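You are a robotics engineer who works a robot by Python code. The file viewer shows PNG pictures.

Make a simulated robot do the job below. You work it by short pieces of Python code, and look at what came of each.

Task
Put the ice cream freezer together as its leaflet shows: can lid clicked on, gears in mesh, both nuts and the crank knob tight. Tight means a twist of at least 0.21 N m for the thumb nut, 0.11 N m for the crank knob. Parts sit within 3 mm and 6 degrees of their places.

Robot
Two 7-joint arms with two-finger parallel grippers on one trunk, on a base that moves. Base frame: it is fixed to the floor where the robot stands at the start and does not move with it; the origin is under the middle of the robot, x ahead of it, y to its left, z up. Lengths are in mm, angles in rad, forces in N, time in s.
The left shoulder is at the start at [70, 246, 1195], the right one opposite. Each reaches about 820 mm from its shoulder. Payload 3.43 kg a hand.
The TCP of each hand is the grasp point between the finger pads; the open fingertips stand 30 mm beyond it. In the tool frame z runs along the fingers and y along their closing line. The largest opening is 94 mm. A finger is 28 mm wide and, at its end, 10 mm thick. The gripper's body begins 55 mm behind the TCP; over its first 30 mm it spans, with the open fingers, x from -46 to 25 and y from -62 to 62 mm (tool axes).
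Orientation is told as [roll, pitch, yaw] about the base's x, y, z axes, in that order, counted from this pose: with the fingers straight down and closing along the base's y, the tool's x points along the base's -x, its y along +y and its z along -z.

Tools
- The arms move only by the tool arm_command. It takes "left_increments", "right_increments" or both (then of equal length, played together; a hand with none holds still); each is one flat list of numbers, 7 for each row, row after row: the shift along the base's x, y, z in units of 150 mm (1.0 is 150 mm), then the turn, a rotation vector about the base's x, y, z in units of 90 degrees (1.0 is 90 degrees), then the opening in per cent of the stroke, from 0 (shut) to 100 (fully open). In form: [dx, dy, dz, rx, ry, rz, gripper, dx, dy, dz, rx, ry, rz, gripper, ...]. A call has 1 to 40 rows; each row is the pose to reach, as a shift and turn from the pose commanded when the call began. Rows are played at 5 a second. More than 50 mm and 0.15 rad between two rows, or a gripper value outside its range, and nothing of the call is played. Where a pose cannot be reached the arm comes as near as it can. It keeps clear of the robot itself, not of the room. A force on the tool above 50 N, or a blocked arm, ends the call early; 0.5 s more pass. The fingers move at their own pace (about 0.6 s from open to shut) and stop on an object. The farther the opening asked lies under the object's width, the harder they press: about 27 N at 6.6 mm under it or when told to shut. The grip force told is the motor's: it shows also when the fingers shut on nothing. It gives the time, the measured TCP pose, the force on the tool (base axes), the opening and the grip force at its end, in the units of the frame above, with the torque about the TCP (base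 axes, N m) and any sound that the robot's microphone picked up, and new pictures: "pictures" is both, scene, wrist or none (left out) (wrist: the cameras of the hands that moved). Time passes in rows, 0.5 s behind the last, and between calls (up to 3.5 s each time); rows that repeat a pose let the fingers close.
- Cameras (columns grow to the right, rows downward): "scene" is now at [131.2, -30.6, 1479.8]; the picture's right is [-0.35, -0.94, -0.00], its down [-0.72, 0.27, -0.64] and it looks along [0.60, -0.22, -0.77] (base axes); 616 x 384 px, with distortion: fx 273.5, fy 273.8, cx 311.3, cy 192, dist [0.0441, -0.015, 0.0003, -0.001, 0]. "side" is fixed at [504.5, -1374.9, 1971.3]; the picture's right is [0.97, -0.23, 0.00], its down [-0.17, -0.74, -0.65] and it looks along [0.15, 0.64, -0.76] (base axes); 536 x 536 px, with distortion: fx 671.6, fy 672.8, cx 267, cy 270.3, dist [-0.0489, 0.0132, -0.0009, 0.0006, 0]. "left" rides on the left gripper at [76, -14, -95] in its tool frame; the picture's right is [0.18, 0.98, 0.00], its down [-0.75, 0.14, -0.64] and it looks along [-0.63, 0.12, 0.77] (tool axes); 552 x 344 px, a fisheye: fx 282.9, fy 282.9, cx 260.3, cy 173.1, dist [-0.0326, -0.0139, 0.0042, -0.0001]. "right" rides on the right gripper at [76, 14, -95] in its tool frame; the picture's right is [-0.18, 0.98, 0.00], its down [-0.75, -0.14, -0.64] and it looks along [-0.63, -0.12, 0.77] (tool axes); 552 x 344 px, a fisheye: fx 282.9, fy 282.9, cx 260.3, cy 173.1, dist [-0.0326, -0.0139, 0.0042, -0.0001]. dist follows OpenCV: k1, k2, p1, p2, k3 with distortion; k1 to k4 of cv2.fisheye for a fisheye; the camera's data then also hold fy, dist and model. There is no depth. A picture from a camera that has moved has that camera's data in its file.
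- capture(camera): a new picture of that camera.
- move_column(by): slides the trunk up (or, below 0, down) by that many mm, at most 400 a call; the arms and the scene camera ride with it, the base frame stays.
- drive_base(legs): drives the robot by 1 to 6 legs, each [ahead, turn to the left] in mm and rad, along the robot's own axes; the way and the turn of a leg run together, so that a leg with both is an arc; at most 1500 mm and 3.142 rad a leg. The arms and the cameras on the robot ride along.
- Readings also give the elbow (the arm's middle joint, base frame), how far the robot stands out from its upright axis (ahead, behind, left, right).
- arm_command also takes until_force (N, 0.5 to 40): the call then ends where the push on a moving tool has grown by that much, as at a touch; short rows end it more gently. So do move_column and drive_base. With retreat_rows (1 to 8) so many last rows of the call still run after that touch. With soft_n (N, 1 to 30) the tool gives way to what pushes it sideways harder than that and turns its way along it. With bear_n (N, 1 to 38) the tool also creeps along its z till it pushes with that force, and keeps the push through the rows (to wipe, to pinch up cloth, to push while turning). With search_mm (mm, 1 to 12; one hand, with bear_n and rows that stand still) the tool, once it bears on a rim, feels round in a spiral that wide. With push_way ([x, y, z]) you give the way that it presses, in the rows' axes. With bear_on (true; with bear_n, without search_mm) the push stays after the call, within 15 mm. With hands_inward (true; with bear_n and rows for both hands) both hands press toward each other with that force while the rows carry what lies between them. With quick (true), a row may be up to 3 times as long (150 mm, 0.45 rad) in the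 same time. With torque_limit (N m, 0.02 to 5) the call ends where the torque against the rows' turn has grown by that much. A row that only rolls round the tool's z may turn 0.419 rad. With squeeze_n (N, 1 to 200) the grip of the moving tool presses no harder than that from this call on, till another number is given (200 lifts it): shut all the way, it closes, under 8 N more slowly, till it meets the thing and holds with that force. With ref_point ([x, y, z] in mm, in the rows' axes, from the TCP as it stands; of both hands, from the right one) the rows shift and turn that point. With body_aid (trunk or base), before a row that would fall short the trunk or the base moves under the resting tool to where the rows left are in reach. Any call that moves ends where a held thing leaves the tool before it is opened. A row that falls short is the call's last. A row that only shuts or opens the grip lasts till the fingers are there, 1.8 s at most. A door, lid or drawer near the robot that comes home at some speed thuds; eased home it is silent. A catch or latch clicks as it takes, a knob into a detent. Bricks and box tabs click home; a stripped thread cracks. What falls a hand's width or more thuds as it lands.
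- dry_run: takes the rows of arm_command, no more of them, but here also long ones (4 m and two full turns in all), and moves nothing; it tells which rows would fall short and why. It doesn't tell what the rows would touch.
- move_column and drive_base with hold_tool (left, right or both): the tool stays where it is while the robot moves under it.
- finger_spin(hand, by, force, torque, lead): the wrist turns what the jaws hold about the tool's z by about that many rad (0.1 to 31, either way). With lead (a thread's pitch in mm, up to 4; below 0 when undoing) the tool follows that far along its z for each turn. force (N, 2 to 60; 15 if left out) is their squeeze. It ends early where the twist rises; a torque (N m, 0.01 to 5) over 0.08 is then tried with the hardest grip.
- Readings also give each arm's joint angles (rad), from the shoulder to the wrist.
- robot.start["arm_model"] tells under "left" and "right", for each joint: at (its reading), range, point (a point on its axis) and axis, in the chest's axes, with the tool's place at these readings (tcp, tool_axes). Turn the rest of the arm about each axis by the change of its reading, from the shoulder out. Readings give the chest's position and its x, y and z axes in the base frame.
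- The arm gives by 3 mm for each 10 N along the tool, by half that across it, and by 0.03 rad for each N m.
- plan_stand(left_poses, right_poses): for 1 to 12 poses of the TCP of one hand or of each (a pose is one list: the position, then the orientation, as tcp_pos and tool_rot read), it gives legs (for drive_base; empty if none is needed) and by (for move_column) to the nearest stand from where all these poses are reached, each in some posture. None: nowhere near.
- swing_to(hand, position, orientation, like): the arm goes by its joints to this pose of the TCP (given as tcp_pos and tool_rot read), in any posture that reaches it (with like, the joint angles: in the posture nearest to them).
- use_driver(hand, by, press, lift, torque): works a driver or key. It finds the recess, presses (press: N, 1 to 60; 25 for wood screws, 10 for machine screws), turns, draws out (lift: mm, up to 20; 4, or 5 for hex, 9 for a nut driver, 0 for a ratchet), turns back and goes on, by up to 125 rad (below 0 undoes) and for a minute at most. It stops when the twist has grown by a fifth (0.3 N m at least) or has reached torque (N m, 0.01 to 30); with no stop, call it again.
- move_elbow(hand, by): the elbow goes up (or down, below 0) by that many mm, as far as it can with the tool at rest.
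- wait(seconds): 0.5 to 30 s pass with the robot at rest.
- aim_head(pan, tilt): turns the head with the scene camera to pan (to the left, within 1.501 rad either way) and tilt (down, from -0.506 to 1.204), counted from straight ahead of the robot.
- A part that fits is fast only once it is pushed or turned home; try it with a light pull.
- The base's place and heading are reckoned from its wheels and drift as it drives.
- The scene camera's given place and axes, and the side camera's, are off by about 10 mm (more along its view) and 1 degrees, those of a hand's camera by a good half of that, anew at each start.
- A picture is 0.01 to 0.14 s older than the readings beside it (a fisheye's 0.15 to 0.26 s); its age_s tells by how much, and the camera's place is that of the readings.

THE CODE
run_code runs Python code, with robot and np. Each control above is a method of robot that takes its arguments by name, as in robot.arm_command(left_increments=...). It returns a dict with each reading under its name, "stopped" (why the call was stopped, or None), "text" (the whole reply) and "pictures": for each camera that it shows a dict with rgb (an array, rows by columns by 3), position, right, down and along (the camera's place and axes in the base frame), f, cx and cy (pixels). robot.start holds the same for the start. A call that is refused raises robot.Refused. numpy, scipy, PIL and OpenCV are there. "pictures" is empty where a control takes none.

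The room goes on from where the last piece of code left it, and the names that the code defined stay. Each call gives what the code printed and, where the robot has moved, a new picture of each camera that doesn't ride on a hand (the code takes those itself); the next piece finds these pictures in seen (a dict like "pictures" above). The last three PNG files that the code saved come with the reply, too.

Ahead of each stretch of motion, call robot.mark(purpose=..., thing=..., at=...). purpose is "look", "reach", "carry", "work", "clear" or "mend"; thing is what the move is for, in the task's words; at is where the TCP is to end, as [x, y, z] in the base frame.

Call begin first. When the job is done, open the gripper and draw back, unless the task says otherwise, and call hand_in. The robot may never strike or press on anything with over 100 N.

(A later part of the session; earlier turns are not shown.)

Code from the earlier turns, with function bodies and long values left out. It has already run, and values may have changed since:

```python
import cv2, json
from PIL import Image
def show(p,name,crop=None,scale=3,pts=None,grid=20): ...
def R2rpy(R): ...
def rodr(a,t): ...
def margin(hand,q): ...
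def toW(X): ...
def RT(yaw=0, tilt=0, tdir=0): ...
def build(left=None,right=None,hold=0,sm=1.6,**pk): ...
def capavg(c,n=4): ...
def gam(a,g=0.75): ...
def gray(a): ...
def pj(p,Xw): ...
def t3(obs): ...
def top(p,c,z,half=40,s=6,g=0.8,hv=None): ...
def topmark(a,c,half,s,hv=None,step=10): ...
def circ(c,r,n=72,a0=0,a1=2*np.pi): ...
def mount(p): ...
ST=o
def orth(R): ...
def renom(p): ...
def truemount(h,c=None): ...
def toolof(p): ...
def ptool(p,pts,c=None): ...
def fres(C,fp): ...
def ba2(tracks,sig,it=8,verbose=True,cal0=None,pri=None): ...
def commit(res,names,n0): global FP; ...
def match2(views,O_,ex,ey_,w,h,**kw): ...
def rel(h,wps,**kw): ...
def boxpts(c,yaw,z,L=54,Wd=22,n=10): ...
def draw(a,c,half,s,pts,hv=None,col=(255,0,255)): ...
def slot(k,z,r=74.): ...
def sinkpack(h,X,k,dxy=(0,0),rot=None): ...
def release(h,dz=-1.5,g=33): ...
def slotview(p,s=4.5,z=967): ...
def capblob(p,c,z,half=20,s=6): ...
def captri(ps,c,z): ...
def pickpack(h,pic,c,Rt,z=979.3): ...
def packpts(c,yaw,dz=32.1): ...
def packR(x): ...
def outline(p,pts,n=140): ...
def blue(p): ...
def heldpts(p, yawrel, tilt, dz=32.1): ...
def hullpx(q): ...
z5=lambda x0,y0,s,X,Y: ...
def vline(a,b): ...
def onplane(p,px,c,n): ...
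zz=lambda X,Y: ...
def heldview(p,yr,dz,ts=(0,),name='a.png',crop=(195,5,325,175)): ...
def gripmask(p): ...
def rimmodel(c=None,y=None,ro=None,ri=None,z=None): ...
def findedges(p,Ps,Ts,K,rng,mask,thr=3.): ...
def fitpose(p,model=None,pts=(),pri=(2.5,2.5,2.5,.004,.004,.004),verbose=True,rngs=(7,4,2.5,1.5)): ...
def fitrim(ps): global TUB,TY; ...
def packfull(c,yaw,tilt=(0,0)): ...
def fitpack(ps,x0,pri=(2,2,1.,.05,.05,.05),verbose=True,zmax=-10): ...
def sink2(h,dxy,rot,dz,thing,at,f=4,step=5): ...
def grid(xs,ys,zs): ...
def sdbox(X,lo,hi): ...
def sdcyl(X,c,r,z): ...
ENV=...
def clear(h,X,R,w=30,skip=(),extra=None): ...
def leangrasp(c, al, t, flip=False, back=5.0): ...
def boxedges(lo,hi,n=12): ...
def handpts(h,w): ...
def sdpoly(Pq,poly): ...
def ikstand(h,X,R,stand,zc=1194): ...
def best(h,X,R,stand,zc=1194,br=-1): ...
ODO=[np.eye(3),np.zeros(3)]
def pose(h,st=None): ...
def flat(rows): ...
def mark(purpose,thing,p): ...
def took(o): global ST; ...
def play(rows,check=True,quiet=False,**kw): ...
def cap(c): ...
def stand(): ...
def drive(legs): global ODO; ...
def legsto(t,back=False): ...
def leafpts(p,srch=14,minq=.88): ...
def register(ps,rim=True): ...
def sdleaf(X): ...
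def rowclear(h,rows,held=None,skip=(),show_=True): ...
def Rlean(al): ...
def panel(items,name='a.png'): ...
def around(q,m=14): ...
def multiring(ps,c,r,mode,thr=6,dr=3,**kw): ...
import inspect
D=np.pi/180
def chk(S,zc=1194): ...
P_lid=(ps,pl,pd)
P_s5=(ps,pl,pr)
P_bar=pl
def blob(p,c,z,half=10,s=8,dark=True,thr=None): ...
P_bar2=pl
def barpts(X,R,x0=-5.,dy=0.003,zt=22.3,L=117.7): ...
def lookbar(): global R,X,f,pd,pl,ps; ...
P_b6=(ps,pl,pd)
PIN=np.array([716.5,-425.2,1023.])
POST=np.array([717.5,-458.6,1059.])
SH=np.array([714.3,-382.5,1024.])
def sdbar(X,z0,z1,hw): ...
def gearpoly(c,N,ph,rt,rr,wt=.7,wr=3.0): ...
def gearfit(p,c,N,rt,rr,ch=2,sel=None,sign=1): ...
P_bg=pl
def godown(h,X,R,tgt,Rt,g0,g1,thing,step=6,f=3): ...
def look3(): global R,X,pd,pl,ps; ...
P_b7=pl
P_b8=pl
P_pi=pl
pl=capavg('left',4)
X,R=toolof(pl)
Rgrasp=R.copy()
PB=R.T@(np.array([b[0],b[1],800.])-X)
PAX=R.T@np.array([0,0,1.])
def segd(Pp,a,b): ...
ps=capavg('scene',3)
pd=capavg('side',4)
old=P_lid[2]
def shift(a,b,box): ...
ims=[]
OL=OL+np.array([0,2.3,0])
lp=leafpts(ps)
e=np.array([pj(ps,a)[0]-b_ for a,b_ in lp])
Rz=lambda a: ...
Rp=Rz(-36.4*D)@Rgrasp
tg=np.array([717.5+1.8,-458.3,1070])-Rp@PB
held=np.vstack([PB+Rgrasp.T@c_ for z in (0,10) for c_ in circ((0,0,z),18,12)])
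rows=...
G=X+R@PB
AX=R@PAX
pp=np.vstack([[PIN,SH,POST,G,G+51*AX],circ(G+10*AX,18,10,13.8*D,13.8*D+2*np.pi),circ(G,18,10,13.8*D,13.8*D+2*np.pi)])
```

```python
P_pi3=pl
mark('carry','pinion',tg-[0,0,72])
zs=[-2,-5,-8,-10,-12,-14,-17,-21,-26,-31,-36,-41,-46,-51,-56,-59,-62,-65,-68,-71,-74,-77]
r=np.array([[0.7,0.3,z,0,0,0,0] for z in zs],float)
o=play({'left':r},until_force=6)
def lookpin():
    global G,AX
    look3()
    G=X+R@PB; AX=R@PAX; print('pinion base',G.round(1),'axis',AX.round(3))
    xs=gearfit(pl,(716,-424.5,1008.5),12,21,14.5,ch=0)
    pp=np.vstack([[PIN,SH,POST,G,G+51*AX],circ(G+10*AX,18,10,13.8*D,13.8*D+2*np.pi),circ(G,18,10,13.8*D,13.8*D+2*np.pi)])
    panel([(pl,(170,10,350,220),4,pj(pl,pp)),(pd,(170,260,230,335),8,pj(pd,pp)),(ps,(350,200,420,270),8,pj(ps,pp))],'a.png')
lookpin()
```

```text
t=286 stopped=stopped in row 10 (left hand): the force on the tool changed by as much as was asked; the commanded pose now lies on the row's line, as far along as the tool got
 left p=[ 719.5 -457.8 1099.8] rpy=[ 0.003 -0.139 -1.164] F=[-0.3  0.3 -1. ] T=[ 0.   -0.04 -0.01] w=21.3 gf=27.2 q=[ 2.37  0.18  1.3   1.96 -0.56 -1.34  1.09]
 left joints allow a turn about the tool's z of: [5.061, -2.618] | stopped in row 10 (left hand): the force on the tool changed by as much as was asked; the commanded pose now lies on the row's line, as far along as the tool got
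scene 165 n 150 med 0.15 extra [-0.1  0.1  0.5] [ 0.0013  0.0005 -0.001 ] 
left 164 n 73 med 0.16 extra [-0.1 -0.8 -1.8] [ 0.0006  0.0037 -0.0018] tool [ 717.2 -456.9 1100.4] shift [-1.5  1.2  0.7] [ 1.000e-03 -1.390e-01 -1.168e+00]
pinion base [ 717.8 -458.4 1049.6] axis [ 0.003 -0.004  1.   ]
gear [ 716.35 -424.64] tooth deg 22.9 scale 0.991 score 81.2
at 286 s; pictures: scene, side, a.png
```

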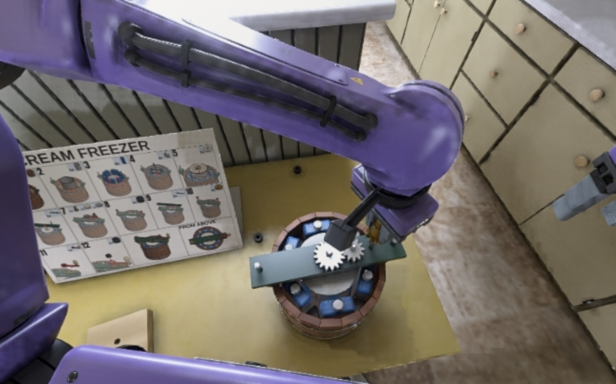

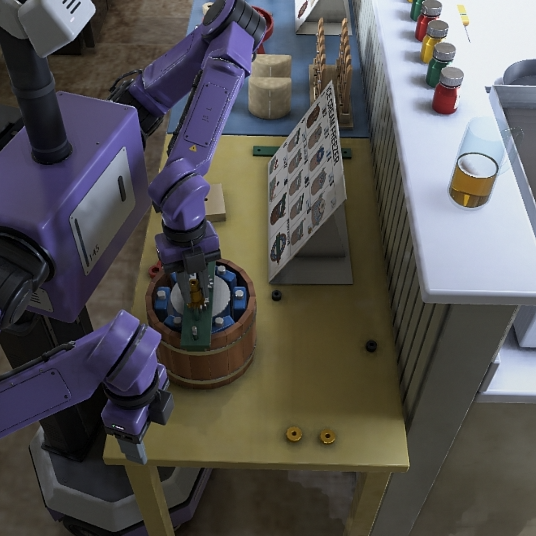

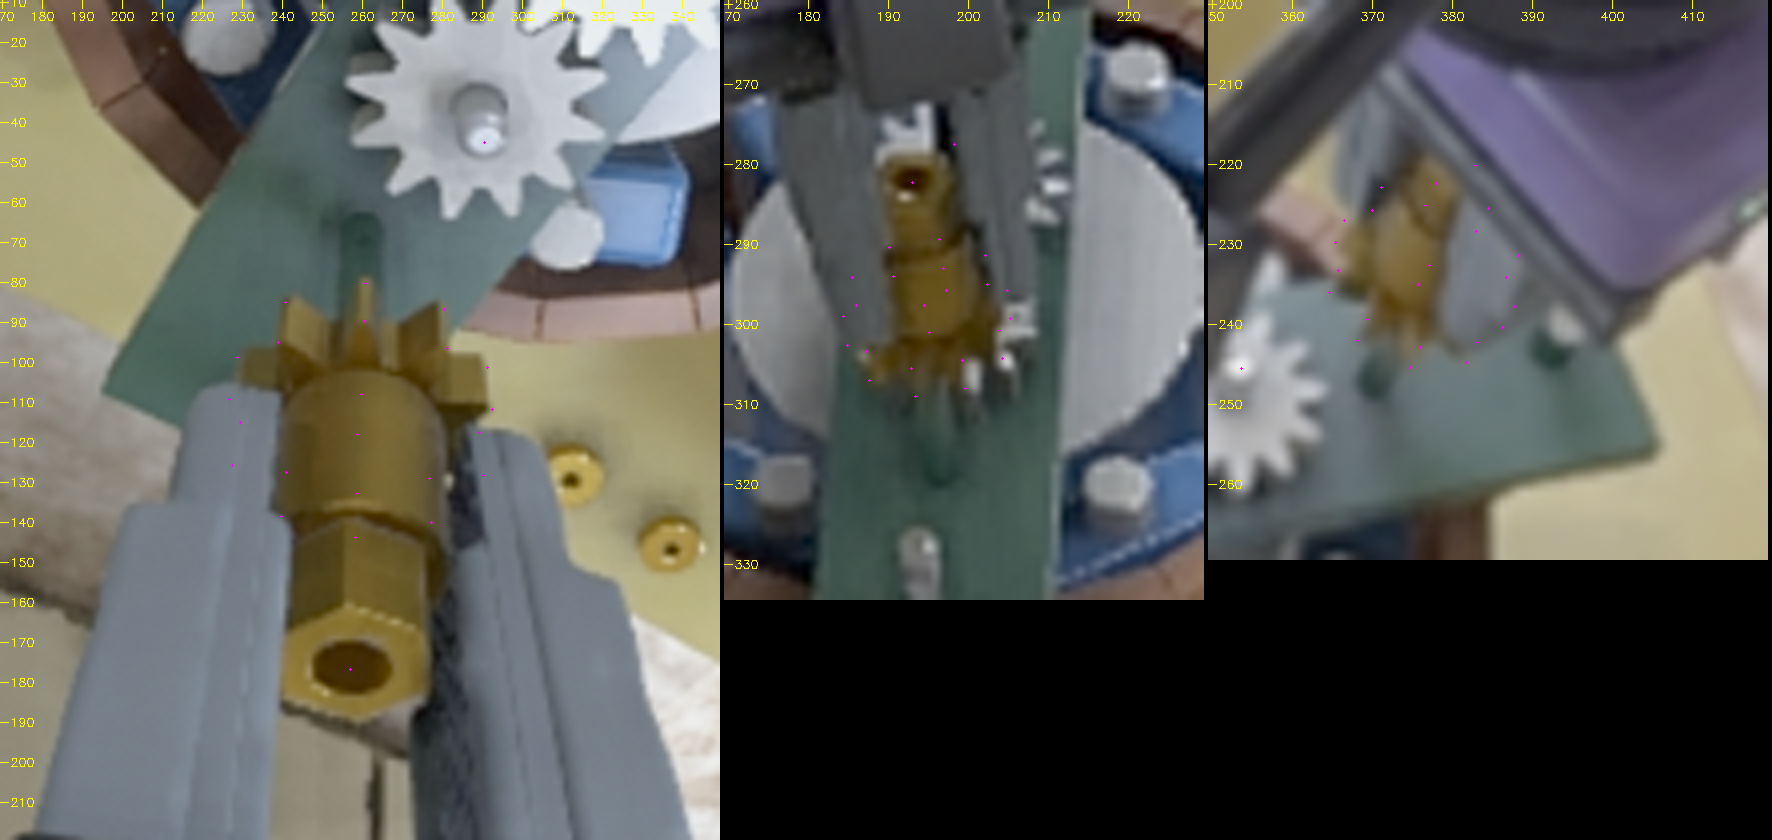

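```python
ax=np.array([G-AX*t for t in np.arange(-51,52,3)])
side=np.vstack([circ((G-AX*51.6),4,16),circ(G+AX*51,4.3,16),circ(G+AX*37,10.5,24)])
pp=np.vstack([ax,side])
panel([(pl,(235,55,290,125),10,pj(pl,pp)),(pd,(183,275,207,325),14,pj(pd,pp)),(ps,(360,215,390,255),17,pj(ps,pp))],'a.png')
show(dict(rgb=gam(P_b8['rgb'])),'b.png',(255,35,300,95),12)
```

```text
at 286 s; pictures: a.png, b.png
```

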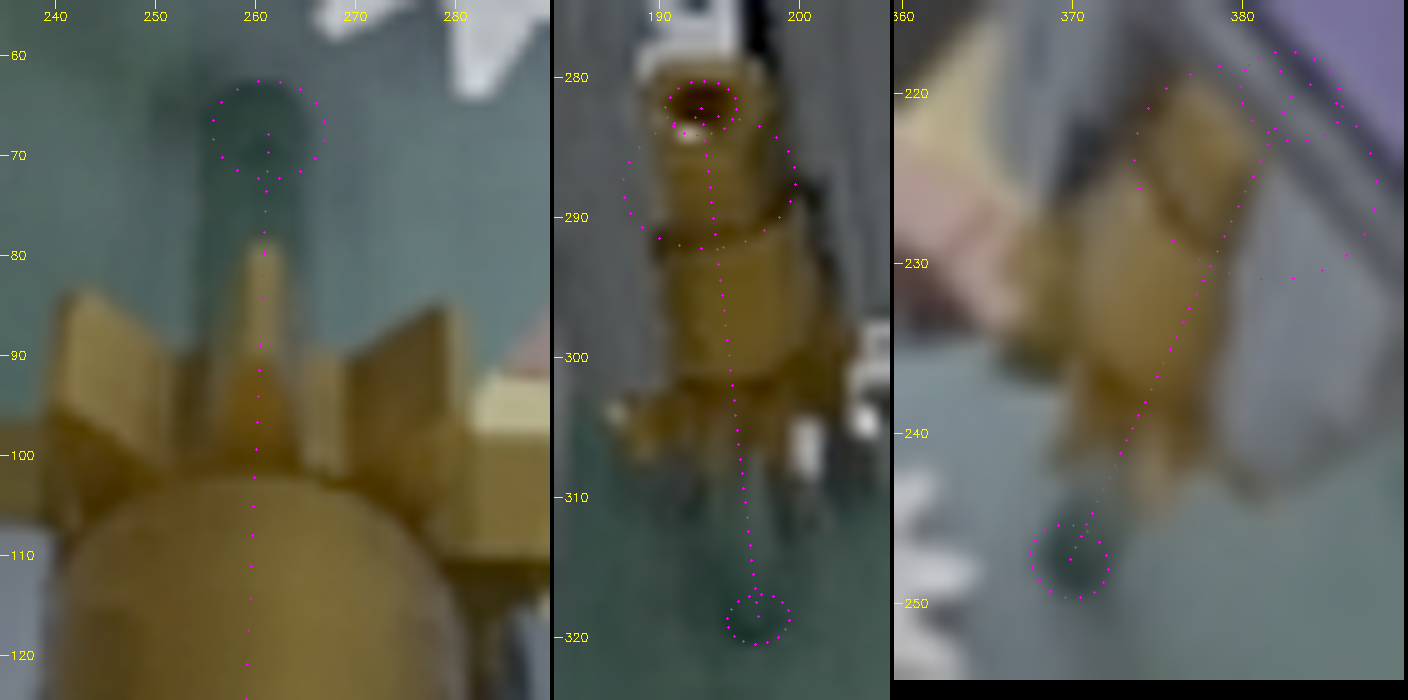

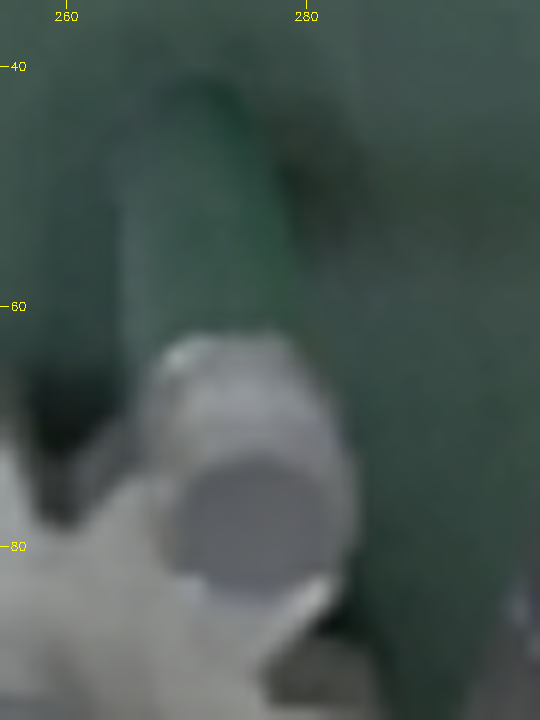

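```python
mark('carry','pinion',tg-[0,0,72])
zs=[0.5,-2,-5,-8,-12,-17,-22,-27,-32,-36,-39,-42,-45,-48,-51,-54,-57]
r=np.array([[-0.9,-0.1,z,0,0,0,0] for z in zs],float)
o=play({'left':r},until_force=8)
lookpin()
```

```text
t=290 stopped=stopped in row 17 (left hand): the force on the tool changed by as much as was asked; the commanded pose now lies on the row's line, as far along as the tool got
 left p=[ 718.2 -458.1 1051.5] rpy=[ 0.003 -0.143 -1.164] F=[ 1.  -1.  -0.1] T=[-0.05 -0.    0.01] w=21.3 gf=27.0 q=[ 2.31  0.14  1.23  2.01 -0.71 -1.2   1.11]
 left joints allow a turn about the tool's z of: [5.061, -2.793] | stopped in row 17 (left hand): the force on the tool changed by as much as was asked; the commanded pose now lies on the row's line, as far along as the tool got
scene 168 n 157 med 0.15 extra [-0.   0.3  0.6] [ 0.001   0.0005 -0.001 ] 
left 167 n 71 med 0.17 extra [-0.  -1.9 -1.7] [ 0.0004  0.0064 -0.001 ] tool [ 715.9 -457.2 1051. ] shift [-2.1  1.6 -0.2] [-0.    -0.143 -1.17 ]
pinion base [ 716.4 -458.8 1000.2] axis [0.003 0.    1.   ]
gear [ 716.54 -424.52] tooth deg 22.7 scale 0.997 score 79.6
at 290 s; pictures: scene, side, a.png
```

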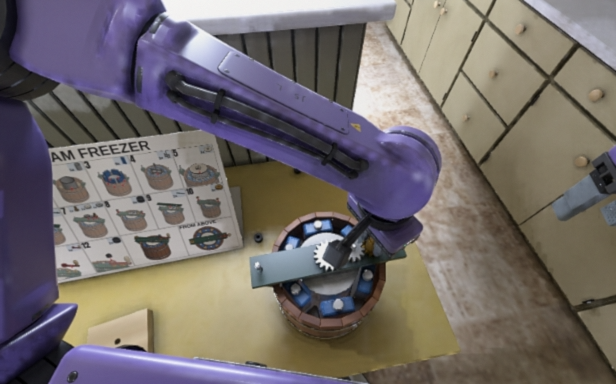

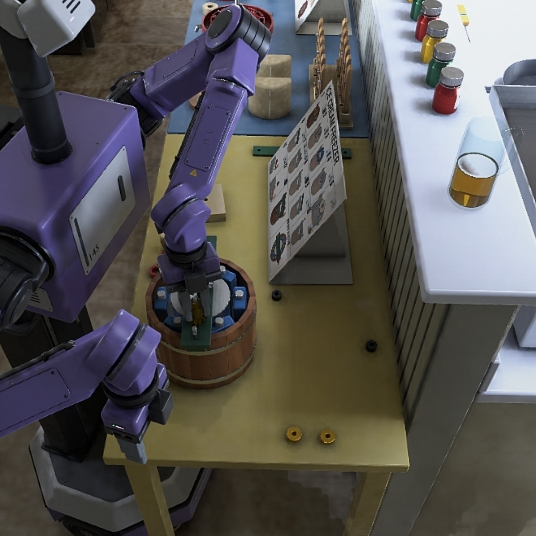

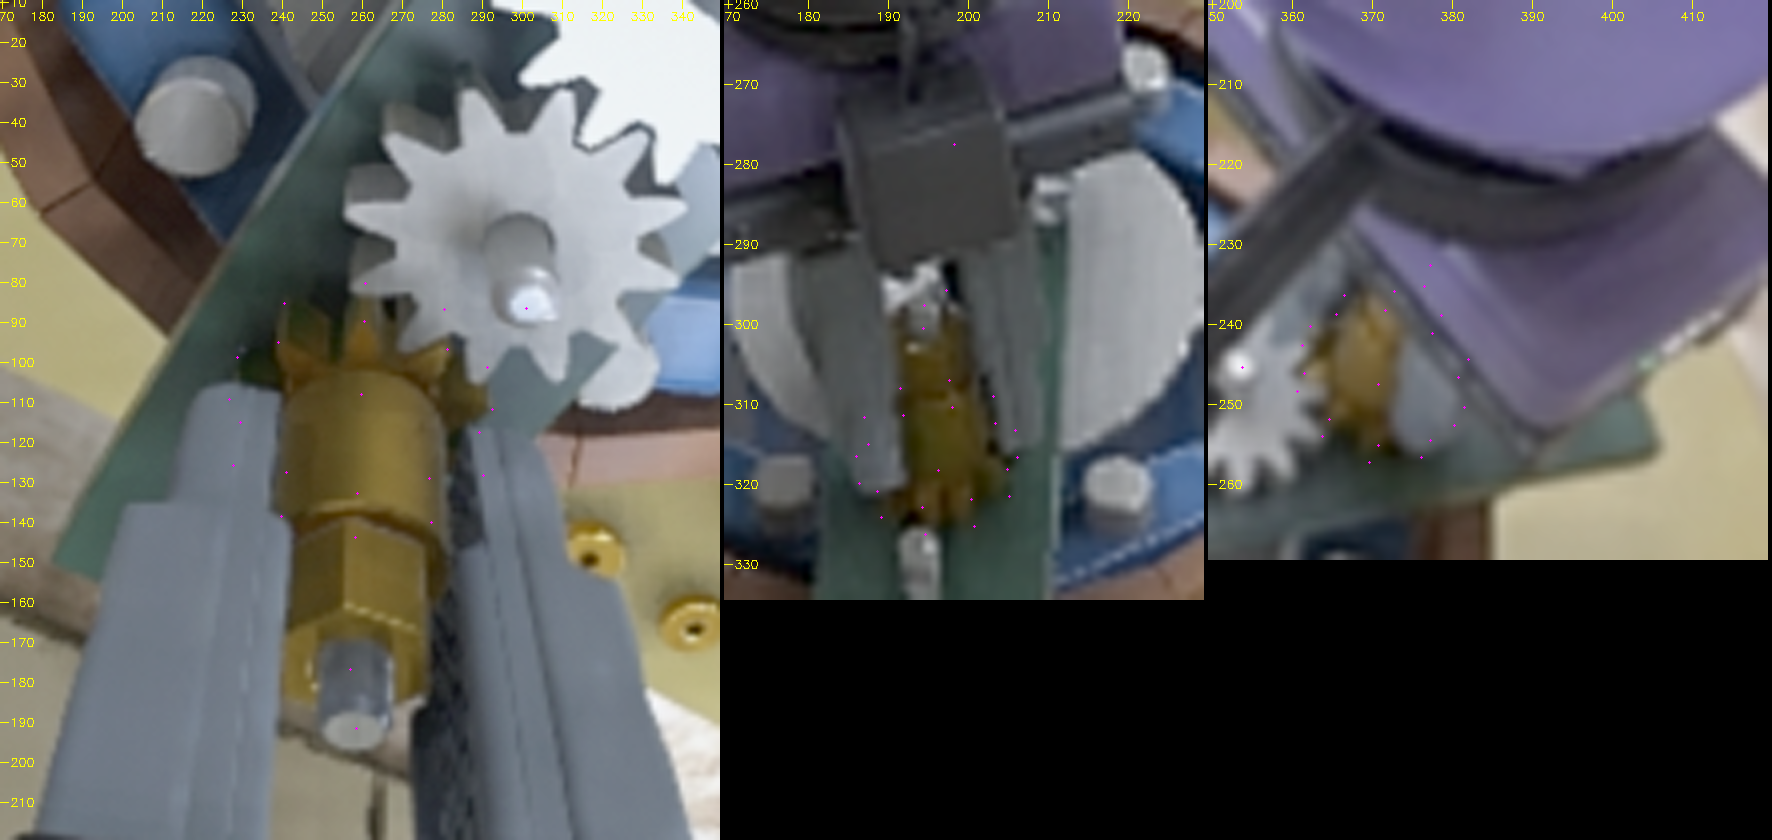

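```python
ENV['pinion']=lambda X:np.minimum(sdcyl(X,POST,18,1009),sdcyl(X,POST,10.5,1050))
S=stand()
def fore(h,X,R,el):
    wr=X-192*R[:,2]; Q=el+(wr-el)*np.linspace(0,1,50)[:,None]
    return min((round(float(ENV[k](Q).min())),k) for k in ('leaflet','wall','counter','rack','pins','studs','tub'))
def post(h,X,R,S=None):
    S=stand() if S is None else S
    q,e=ikstand(h,np.array(X,float),R,S); k=(q[:,5]<0)&(e[:,2]>1150)&(margin(h,q)>0.03) if len(q) else []
    if not len(q) or not k.any(): return None
    q=q[k];e=e[k]; o_=np.argsort(e[:,2]); return [(int(e[i,2]),round(float(margin(h,q[i])),2),fore(h,np.array(X,float),R,e[i])) for i in o_[[0,len(o_)//2,-1]]]
for y,t in ((-30,8),(0,8),(20,8),(0,12)):
    Rg=RT(y*D,t*D,y*D); Xg=np.array([1063,-370,803.5])-30*Rg[:,2]; print('sp2',y,t,post('left',Xg,Rg),clear('left',Xg,Rg,36,skip=('table',)))
for y,t in ((-52,-10),(-52,-15),(-52,-20),(-75,-15),(128,15),(105,15)):
    Rp=RT(y*D,t*D,y*D)
    print('studL',y,t,[post('left',np.array([711,-264,z])-30*Rp[:,2],Rp) for z in (1002,1045)])
for y,t in ((-52,-15),(-90,-15),(-20,-15),(0,-15),(128,15),(105,15),(90,15)):
    Rg=RT(y*D,t*D,y*D); Xg=np.array([860,-242,804])-30*Rg[:,2]; print('sp1',y,t,post('left',Xg,Rg),clear('left',Xg,Rg,36,skip=('table',)))
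for y,t in ((0,0),(30,0),(35,10),(35,15),(90,0)):
    Rg=RT(y*D,t*D,y*D); Xg=np.array([860,-242,804])-30*Rg[:,2]; print('sp1 right',y,t,post('right',Xg,Rg),clear('right',Xg,Rg,36,skip=('table',)))
print('nut1 left',post('left',(899,-583,832),RT(0)))
print('sp2',t3([(P_bar,363.0,112.8),(P_bar2,387.5,170.5),(P_pi,177.5,106.7)]))
```

```text
sp2 -30 8 [(1151, 0.71, (53, 'leaflet')), (1224, 0.43, (85, 'wall')), (1238, 0.16, (85, 'wall'))] (16.9, 'body', 'wall')
sp2 0 8 [(1159, 0.64, (67, 'leaflet')), (1219, 0.39, (89, 'wall')), (1233, 0.13, (89, 'wall'))] (25.5, 'body', 'wall')
sp2 20 8 [(1155, 0.6, (74, 'leaflet')), (1212, 0.37, (87, 'wall')), (1226, 0.12, (87, 'wall'))] (18.6, 'body', 'wall')
sp2 0 12 [(1153, 0.69, (67, 'leaflet')), (1224, 0.43, (102, 'leaflet')), (1244, 0.16, (104, 'wall'))] (32.5, 'body', 'wall')
studL -52 -10 [[(1161, 0.07, (174, 'leaflet')), (1347, 0.07, (194, 'studs')), (1471, 0.05, (194, 'studs'))], [(1150, 0.1, (165, 'leaflet')), (1353, 0.1, (236, 'studs')), (1460, 0.06, (236, 'studs'))]]
studL -52 -15 [[(1161, 0.14, (171, 'leaflet')), (1344, 0.14, (194, 'studs')), (1471, 0.05, (194, 'studs'))], [(1151, 0.16, (163, 'leaflet')), (1332, 0.16, (235, 'studs')), (1467, 0.06, (235, 'studs'))]]
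studL -52 -20 [[(1160, 0.2, (168, 'leaflet')), (1360, 0.2, (194, 'studs')), (1468, 0.05, (194, 'studs'))], [(1151, 0.11, (161, 'leaflet')), (1330, 0.22, (235, 'studs')), (1470, 0.06, (235, 'studs'))]]
studL -75 -15 [[(1159, 0.13, (166, 'leaflet')), (1363, 0.13, (194, 'studs')), (1472, 0.04, (194, 'studs'))], [(1173, 0.15, (172, 'leaflet')), (1332, 0.15, (235, 'studs')), (1468, 0.07, (235, 'studs'))]]
studL 128 15 [[(1161, 0.14, (171, 'leaflet')), (1344, 0.14, (194, 'studs')), (1471, 0.05, (194, 'studs'))], [(1151, 0.16, (163, 'leaflet')), (1332, 0.16, (235, 'studs')), (1467, 0.06, (235, 'studs'))]]
studL 105 15 [[(1159, 0.13, (166, 'leaflet')), (1363, 0.13, (194, 'studs')), (1472, 0.04, (194, 'studs'))], [(1173, 0.15, (172, 'leaflet')), (1332, 0.15, (235, 'studs')), (1468, 0.07, (235, 'studs'))]]
sp1 -52 -15 [(1157, 0.67, (85, 'leaflet')), (1290, 0.66, (100, 'leaflet')), (1326, 0.17, (101, 'leaflet'))] (4.4, 'body', 'leaflet')
sp1 -90 -15 [(1160, 0.59, (71, 'tub')), (1296, 0.59, (71, 'tub')), (1333, 0.11, (71, 'tub'))] (17.7, 'wrist', 'tub')
sp1 -20 -15 [(1159, 0.68, (63, 'leaflet')), (1290, 0.68, (71, 'leaflet')), (1325, 0.23, (71, 'leaflet'))] (-1.6, 'body', 'leaflet')
sp1 0 -15 [(1162, 0.66, (52, 'leaflet')), (1303, 0.66, (54, 'leaflet')), (1327, 0.25, (54, 'leaflet'))] (-2.1, 'body', 'leaflet')
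sp1 128 15 [(1157, 0.67, (85, 'leaflet')), (1267, 0.62, (97, 'leaflet')), (1323, 0.06, (101, 'leaflet'))] (4.4, 'body', 'leaflet')
sp1 105 15 [(1158, 0.61, (83, 'tub')), (1270, 0.38, (83, 'tub')), (1330, 0.09, (83, 'tub'))] (16.1, 'finger', 'leaflet')
sp1 90 15 [(1160, 0.41, (71, 'tub')), (1273, 0.22, (71, 'tub')), (1333, 0.11, (71, 'tub'))] (16.9, 'wrist', 'tub')
sp1 right 0 0 [(1152, 0.07, (67, 'pins')), (1163, 0.05, (75, 'pins')), (1163, 0.05, (75, 'pins'))] (2.0, 'finger', 'leaflet')
sp1 right 30 0 [(1152, 0.07, (67, 'pins')), (1163, 0.05, (75, 'pins')), (1163, 0.05, (75, 'pins'))] (-2.0, 'cam', 'tub')
sp1 right 35 10 [(1160, 0.18, (62, 'pins')), (1186, 0.13, (65, 'tub')), (1210, 0.06, (67, 'tub'))] (-26.4, 'cam', 'tub')
sp1 right 35 15 [(1163, 0.23, (52, 'tub')), (1204, 0.13, (53, 'tub')), (1227, 0.06, (54, 'tub'))] (-35.0, 'cam', 'tub')
sp1 right 90 0 [(1152, 0.07, (67, 'pins')), (1163, 0.05, (75, 'pins')), (1163, 0.05, (75, 'pins'))] (6.4, 'body', 'leaflet')
nut1 left None
sp2 (array([1065.4, -369.8,  811. ]), [0.7, 0.6, 0.9])
at 290 s; pictures: none, as the robot has not moved
```

```python
mark('clear','pinion',(718,-458,1112))
r=np.array([[0,0,-1.5,0,0,0,0],[0,0,-1.5,0,0,0,34],[0,0,-1.5,0,0,0,36]]+[[0,0,z,0,0,0,36] for z in (10,32,52,62)],float)
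o=play({'left':r},quiet=True)
pl=capavg('left',3); fitpose(pl,pri=(1.5,1.5,1.5,.002,.002,.002)); P_b9=pl
xs=gearfit(pl,(716,-424.5,1008.5),12,21,14.5,ch=0)
ims=[]
for z in (1008.5,1049.5):
    a=top(pl,(717,-450),z,30,9); topmark(a,(717,-450),30,9); ims.append(a)
Image.fromarray(np.hstack(ims)).save('a.png')
Rg=RT(-15*D,8*D,-15*D); Xg=np.array([1066,-369.8,803.2])-30*Rg[:,2]
rows=build(left=[((800,-450,1105),RT(-55*D,8*D,-55*D),38),((920,-420,1020),None,38),((1010,-385,935),Rg,40),(Xg+[-3,0,62],Rg,40,30),(Xg+[0,0,42],Rg,40,14)])
rowclear('left',rows)
mark('reach','spacer',Xg)
o=play(rows)
def elb(h): return toW(ODO[0]@np.array(ST[h+'_elbow'])+ODO[1])
pl=capavg('left',3); X,R=toolof(pl); print(X,R2rpy(R),'elbow',elb('left').round(),fore('left',X,R,elb('left')),fore('left',Xg,Rg,elb('left')-[0,0,25]))
b,dd=blob(pl,(1066,-369.8),811,6.5); print(b,dd)
a=top(pl,b,811,20,12); topmark(a,b,20,12,step=5); Image.fromarray(a).save('b.png')
```

```text
left 170 n 68 med 0.13 extra [ 0.2 -2.5  0.2] [ 0.0005  0.0078 -0.0006] tool [ 716.7 -457.3 1111.5] shift [-1.5  0.8 -1.9] [-0.002 -0.143 -1.17 ]
gear [ 716.37 -424.3 ] tooth deg 22.5 scale 0.994 score 74.6
clear [21, 24, 52, 66, 54, 65, 84, 91, 79, 68, 61, 57, 36, 21, 18, 17] worst (16.9, 'body', 'wall') row 15
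t=296 stopped=None
 left p=[1061.7 -369.5  872.5] rpy=[ 0.002 -0.141 -0.27 ] F=[ 0.4 -0.9  0.7] T=[-0.   -0.03 -0.01] w=37.6 gf=0.0 q=[ 1.77  0.2   0.81  1.13 -0.83 -1.11  1.09]
 left joints allow a turn about the tool's z of: [4.189, -2.618]
[1061.20225062 -369.15788405  873.53179078] [ 0.00205282 -0.1402574  -0.26909418] elbow [ 854. -125. 1215.] (86, 'wall') (70, 'leaflet')
[1064.96 -369.37  811.  ] 9.24
at 296 s; pictures: scene, side, a.png, b.png
```

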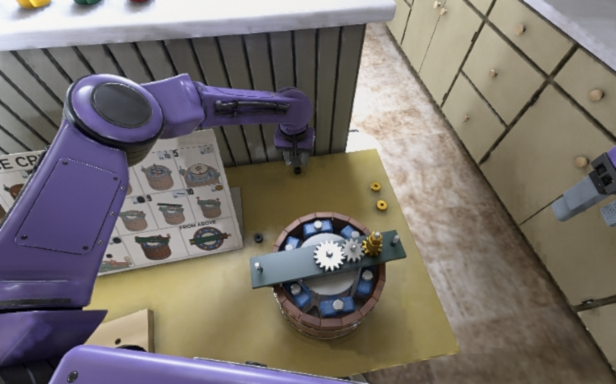

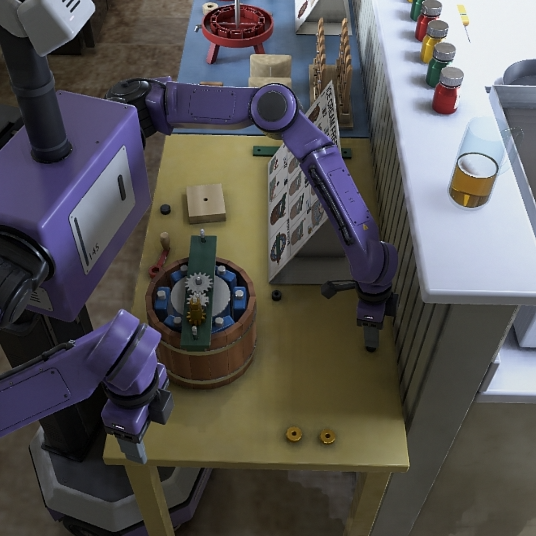

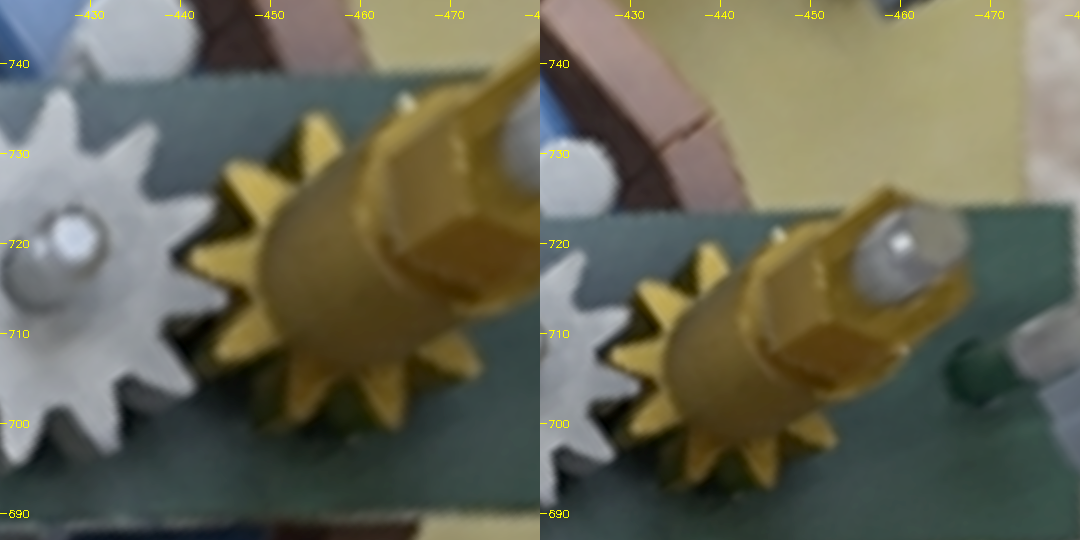

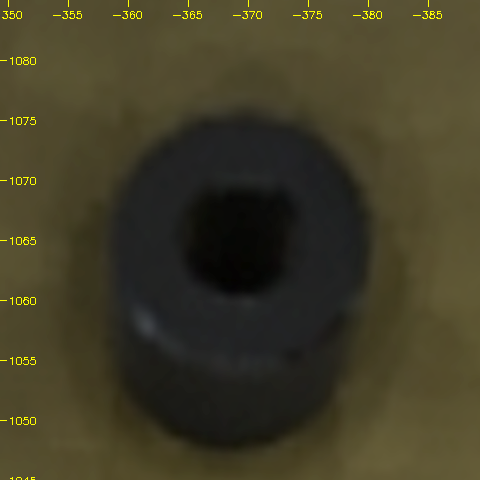

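```python
Xg=np.array([1064.3,-369.3,803.4])-30*Rg[:,2]
o=godown('left',X,R,Xg,Rg,40,34,'spacer')
pl=capavg('left',2); X,R=toolof(pl); b,dd=blob(pl,(1064.5,-369.3),812,6.5)
e=R.T@(b-X); print('before closing',b,dd,e.round(2))
d=R@np.array([0,e[1],0])
o=play({'left':np.array([[d[0],d[1],0,0,0,0,0]]*3,float)},check=False)
pl=capavg('left',4); X,R=toolof(pl); P_sp=pl; b,dd=blob(pl,b,812,6.5); print(b,dd,(R.T@(b-X)).round(2),X,R2rpy(R))
ims=[]
for z in (812,800):
    a=top(pl,b,z,20,12,g=.55); topmark(a,b,20,12,step=5); draw(a,b,20,12,circ(b,10.5,36)); ims.append(a)
Image.fromarray(np.hstack(ims)).save('b.png')
```

```text
move [ -0.9   0.9 -40.4] [-0.002  0.001  0.007]
t=298 stopped=None
 left p=[1060.3 -367.9  832.5] rpy=[-0.007 -0.14  -0.259] F=[ 0.8 -0.5 -0.6] T=[-0.02  0.03 -0.01] w=32.5 gf=0.0 q=[ 1.69  0.17  0.78  1.06 -0.86 -1.03  1.06]
 left joints allow a turn about the tool's z of: [4.189, -2.618]
before closing [1064.01 -369.68  812.  ] 9.26 [-1.13 -0.5  21.36]
t=299 stopped=None
 left p=[1060.3 -368.1  832.5] rpy=[-0.007 -0.14  -0.259] F=[ 1.  -1.1  0.6] T=[ 0.   -0.01  0.04] w=19.5 gf=26.7 q=[ 1.69  0.17  0.78  1.06 -0.86 -1.03  1.06]
 left joints allow a turn about the tool's z of: [4.189, -2.618] | left_mean force: [0.03, -0.38, 0.52] | right_mean force: [0.17, 0.7, -0.25]
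[1064.47 -370.21  812.  ] 10.26 [-1.6  -0.72 21.43] [1060.27024901 -368.21656391  832.99621881] [-0.00605365 -0.13992645 -0.2594165 ]
at 299 s; pictures: scene, side, b.png
```

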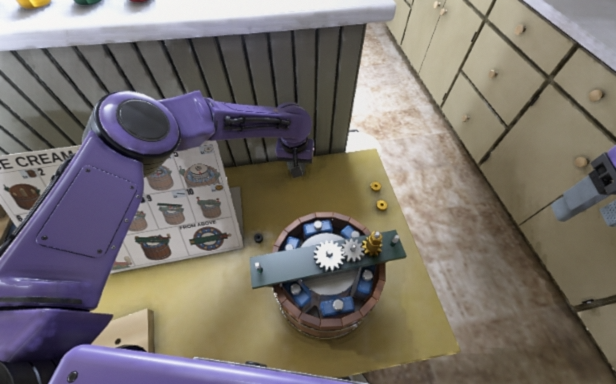

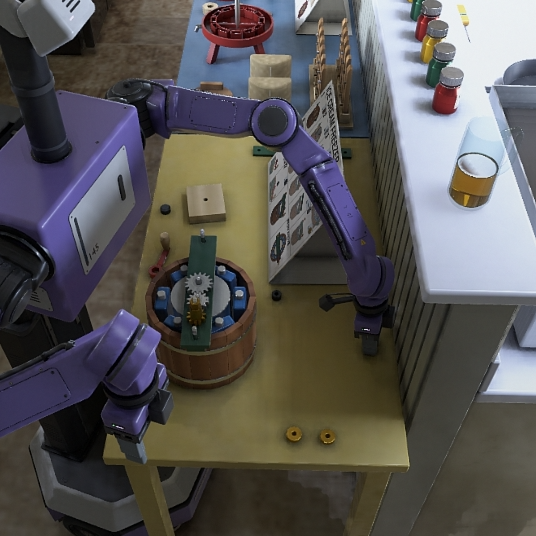

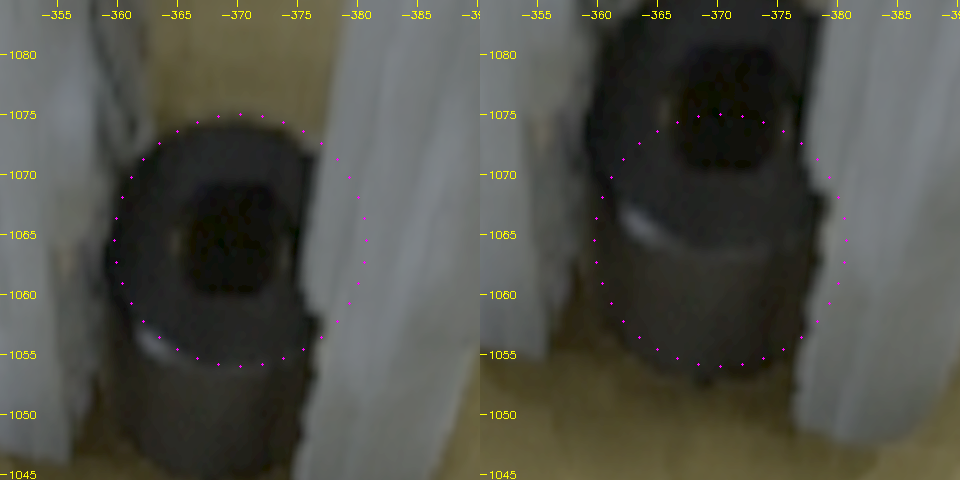

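```python
Rgrasp=R.copy(); SB=R.T@(np.array([1063.6,-369.4,800.])-X); SAX=R.T@np.array([0,0,1.]); print(SB)
SR=np.array([718.2,-499.5,1029.]); SL=np.array([710.8,-264.0,1029.])
Rp=Rz(-62*D)@Rgrasp
tg=SR+[2.0,0,10]-Rp@SB; print(tg)
held=np.vstack([SB+Rgrasp.T@c_ for z in (0,13) for c_ in circ((0,0,z),10.5,12)])
rows=build(left=[(X+[-4,-2,40],None,0,20),((1005,-400,945),None,0,34),((900,-460,1050),Rz(-35*D)@Rgrasp,0),((800,tg[1]-2,1088),Rp,0,34),(tg+[0,0,12],Rp,0,22),(tg,Rp,0,8)])
rowclear('left',rows,held=held,skip=(('finger','table'),('held','table')))
mark('carry','spacer',tg-[0,0,40])
o=play(rows)
def looksp(ST_):
    global G,AX
    look3()
    G=X+R@SB; AX=R@SAX; print('base',G.round(1),'axis',AX.round(3))
    pp=np.vstack([circ(ST_,4,16),circ(np.r_[ST_[:2],998],4,16),circ(G,10.5,24),circ(G+13*AX,10.5,24)])
    it=[]
    for q,hw,s in ((pl,70,5),(pd,25,12),(ps,25,12)):
        c=pj(q,(ST_+G)/2)[0].round().astype(int); it.append((q,(max(c[0]-hw,0),max(c[1]-hw,0),c[0]+hw,c[1]+hw),s,pj(q,pp)))
    panel(it,'a.png')
looksp(SR)
```

```text
[ 1.11450621 -0.08892883 33.1660698 ]
[ 719.68168864 -496.00441479 1071.99621881]
clear [19, 21, 26, 42, 59, 59, 70, 89, 101, 88, 77, 72, 74, 58, 40, 27, 20, 17, 12, 10] worst (9.7, 'held', 'studs') row 19
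t=304 stopped=None
 left p=[ 720.5 -496.  1073. ] rpy=[-1.000e-03 -1.370e-01 -1.339e+00] F=[-0.1  0.1  0.8] T=[-0.03  0.02  0.02] w=19.5 gf=26.4 q=[ 2.25  0.06  1.3   1.84 -0.64 -1.32  0.92]
 left joints allow a turn about the tool's z of: [4.887, -2.793]
scene 175 n 150 med 0.12 extra [-0.1  0.1  0.5] [ 0.0013  0.0006 -0.0007] 
left 174 n 56 med 0.17 extra [ 0.4  0.  -1.7] [0.0003 0.0156 0.0002] tool [ 717.7 -495.6 1074. ] shift [-1.8  0.5  1.2] [-0.013 -0.138 -1.349]
base [ 717.9 -499.1 1041. ] axis [ 0.007 -0.001  1.   ]
at 304 s; pictures: scene, side, a.png
```

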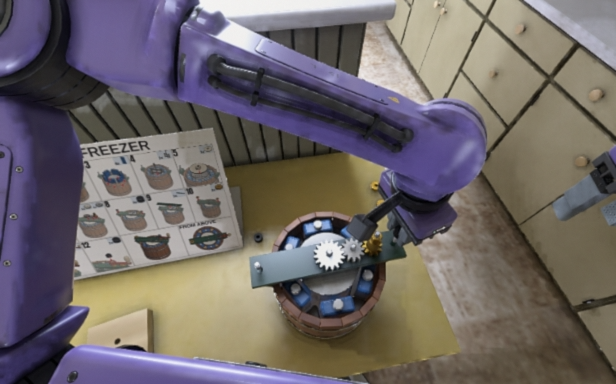

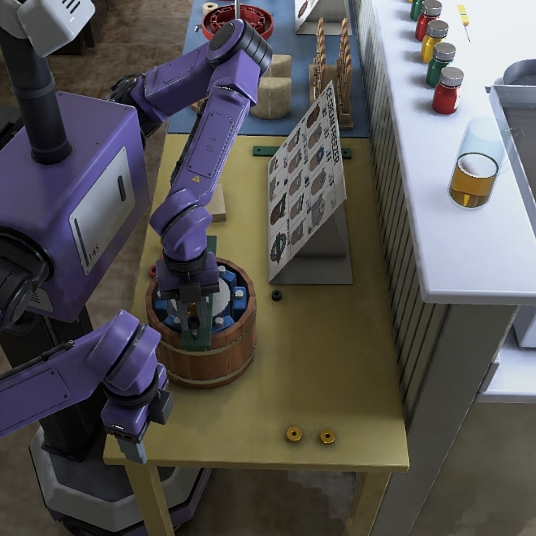

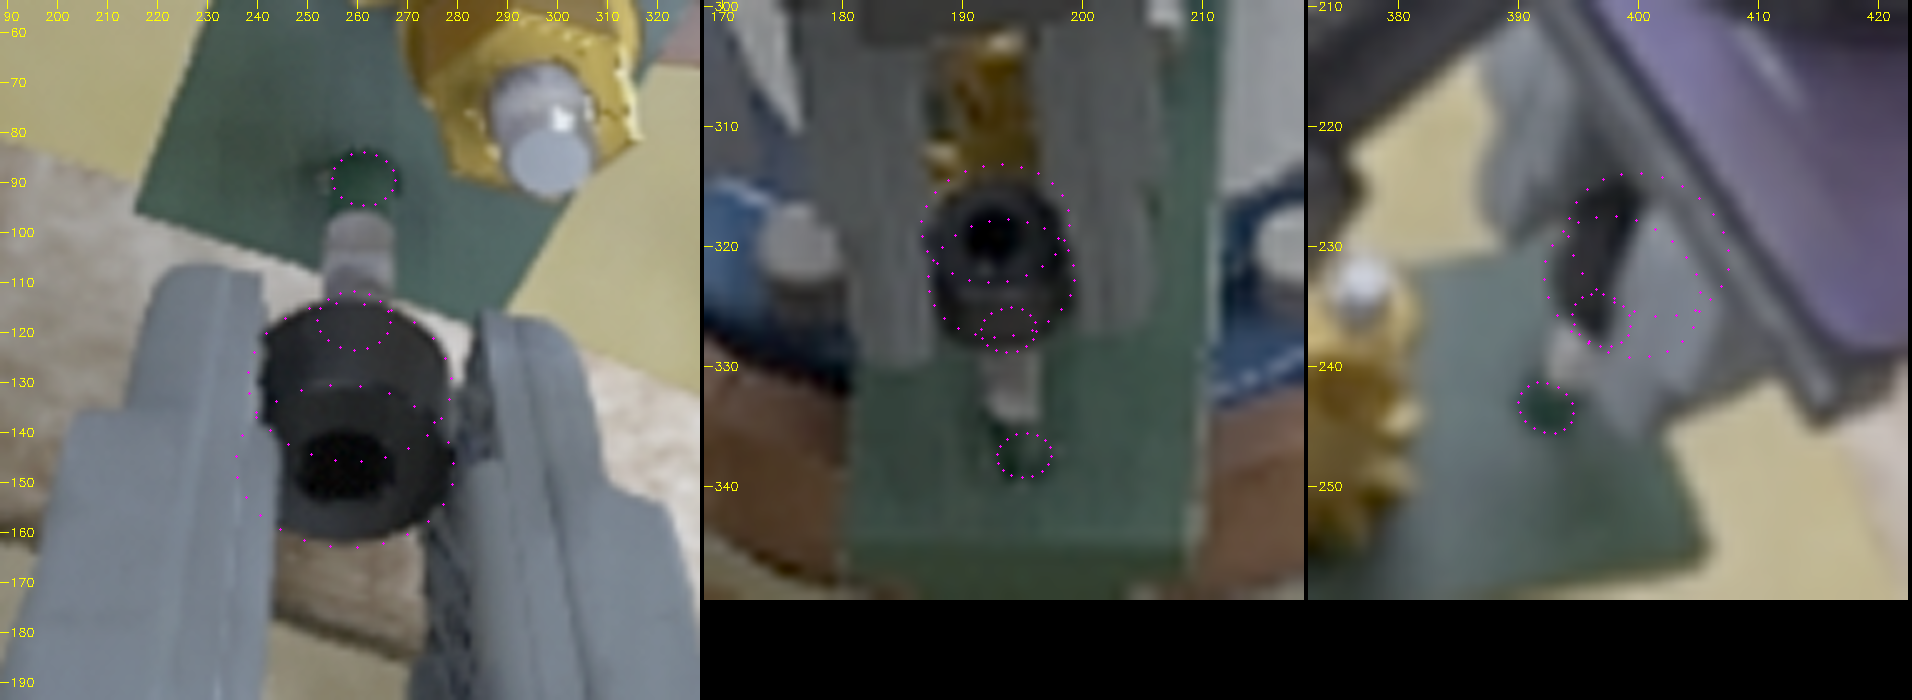

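```python
mark('carry','spacer',tg-[0,0,40])
zs=[-2,-5,-8,-10,-12,-14,-17,-21,-26,-31,-35,-39,-42,-45,-48]
o=play({'left':np.array([[0.5,-0.3,z,0,0,0,0] for z in zs],float)},until_force=6)
looksp(SR)
```

```text
t=307 stopped=stopped in row 15 (left hand): the force on the tool changed by as much as was asked; the commanded pose now lies on the row's line, as far along as the tool got
 left p=[ 719.1 -497.2 1033.7] rpy=[-0.003 -0.137 -1.339] F=[0.6 0.1 0.7] T=[-0.03  0.03  0.02] w=19.5 gf=27.1 q=[ 2.19  0.04  1.25  1.86 -0.75 -1.24  0.94]
 left joints allow a turn about the tool's z of: [4.712, -2.793] | stopped in row 15 (left hand): the force on the tool changed by as much as was asked; the commanded pose now lies on the row's line, as far along as the tool got
scene 178 n 161 med 0.13 extra [-0.  -0.1  0.5] [ 0.0014  0.0005 -0.0004] 
left 177 n 58 med 0.11 extra [ 0.9 -1.6 -1.3] [-0.0001  0.015  -0.0001] tool [ 717.8 -495.6 1033.8] shift [-1.6  1.5 -0.3] [-0.013 -0.139 -1.35 ]
base [ 718.  -499.1 1000.8] axis [0.007 0.001 1.   ]
at 307 s; pictures: scene, side, a.png
```

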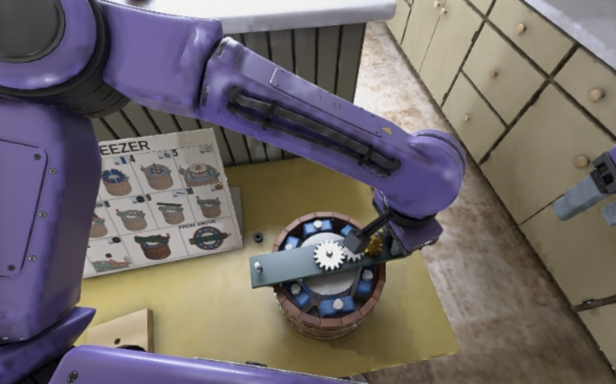

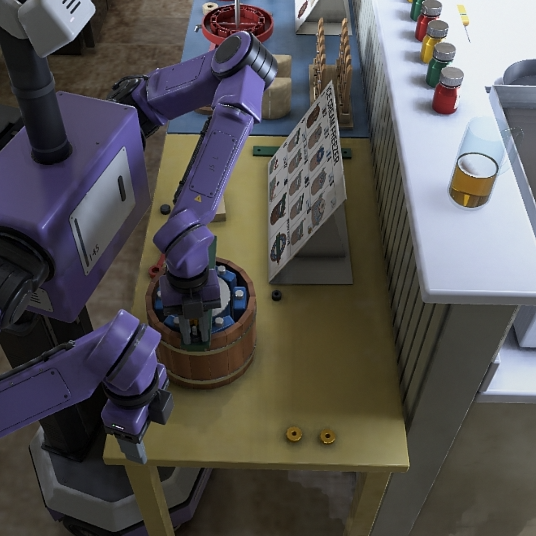

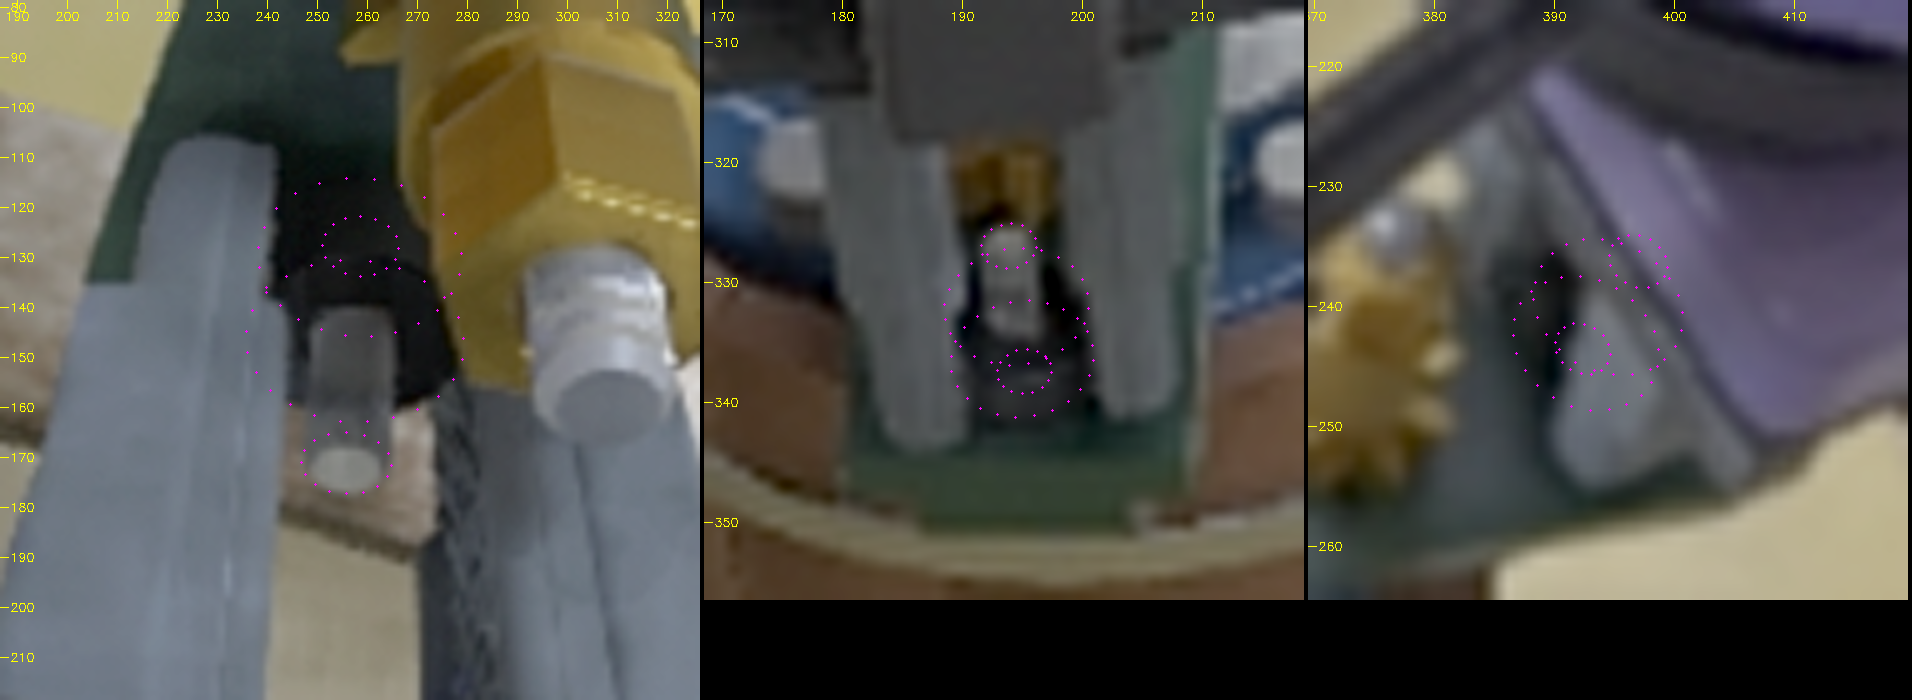

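```python
mark('clear','spacer',(719,-497,1085))
r=np.array([[0,0,-1.5,0,0,0,0],[0,0,-1.5,0,0,0,32],[0,0,-1.5,0,0,0,34]]+[[0,0,z,0,0,0,34] for z in (8,26,42)],float)
o=play({'left':r},quiet=True)
print('sp1',t3([(P_bg,230.3,186.3),(P_s5[0],258.5,239.3)]))
Rg=RT(-88*D,-14*D,-88*D); Xg=np.array([862,-241.7,804.6])-30*Rg[:,2]
rows=build(left=[((745,-497,1098),None,36,24),((810,-440,1090),RT(-82*D),38),((868,-310,1030),Rg,40),((865,-262,940),Rg,40),(Xg+[0,0,42],Rg,40,22)])
rowclear('left',rows); print(clear('left',Xg,Rg,36,skip=('table',)))
play(rows,check='only');
```

```text
sp1 (array([ 860.1, -240.4,  810.2]), [0.7, 0.7])
clear [21, 22, 20, 41, 66, 55, 39, 30, 37, 36, 24, 23, 22, 22, 22] worst (18.5, 'finger', 'pinion') row 2
(21.5, 'finger', 'leaflet')
15 every row is in reach
at 309 s; pictures: scene, side
```

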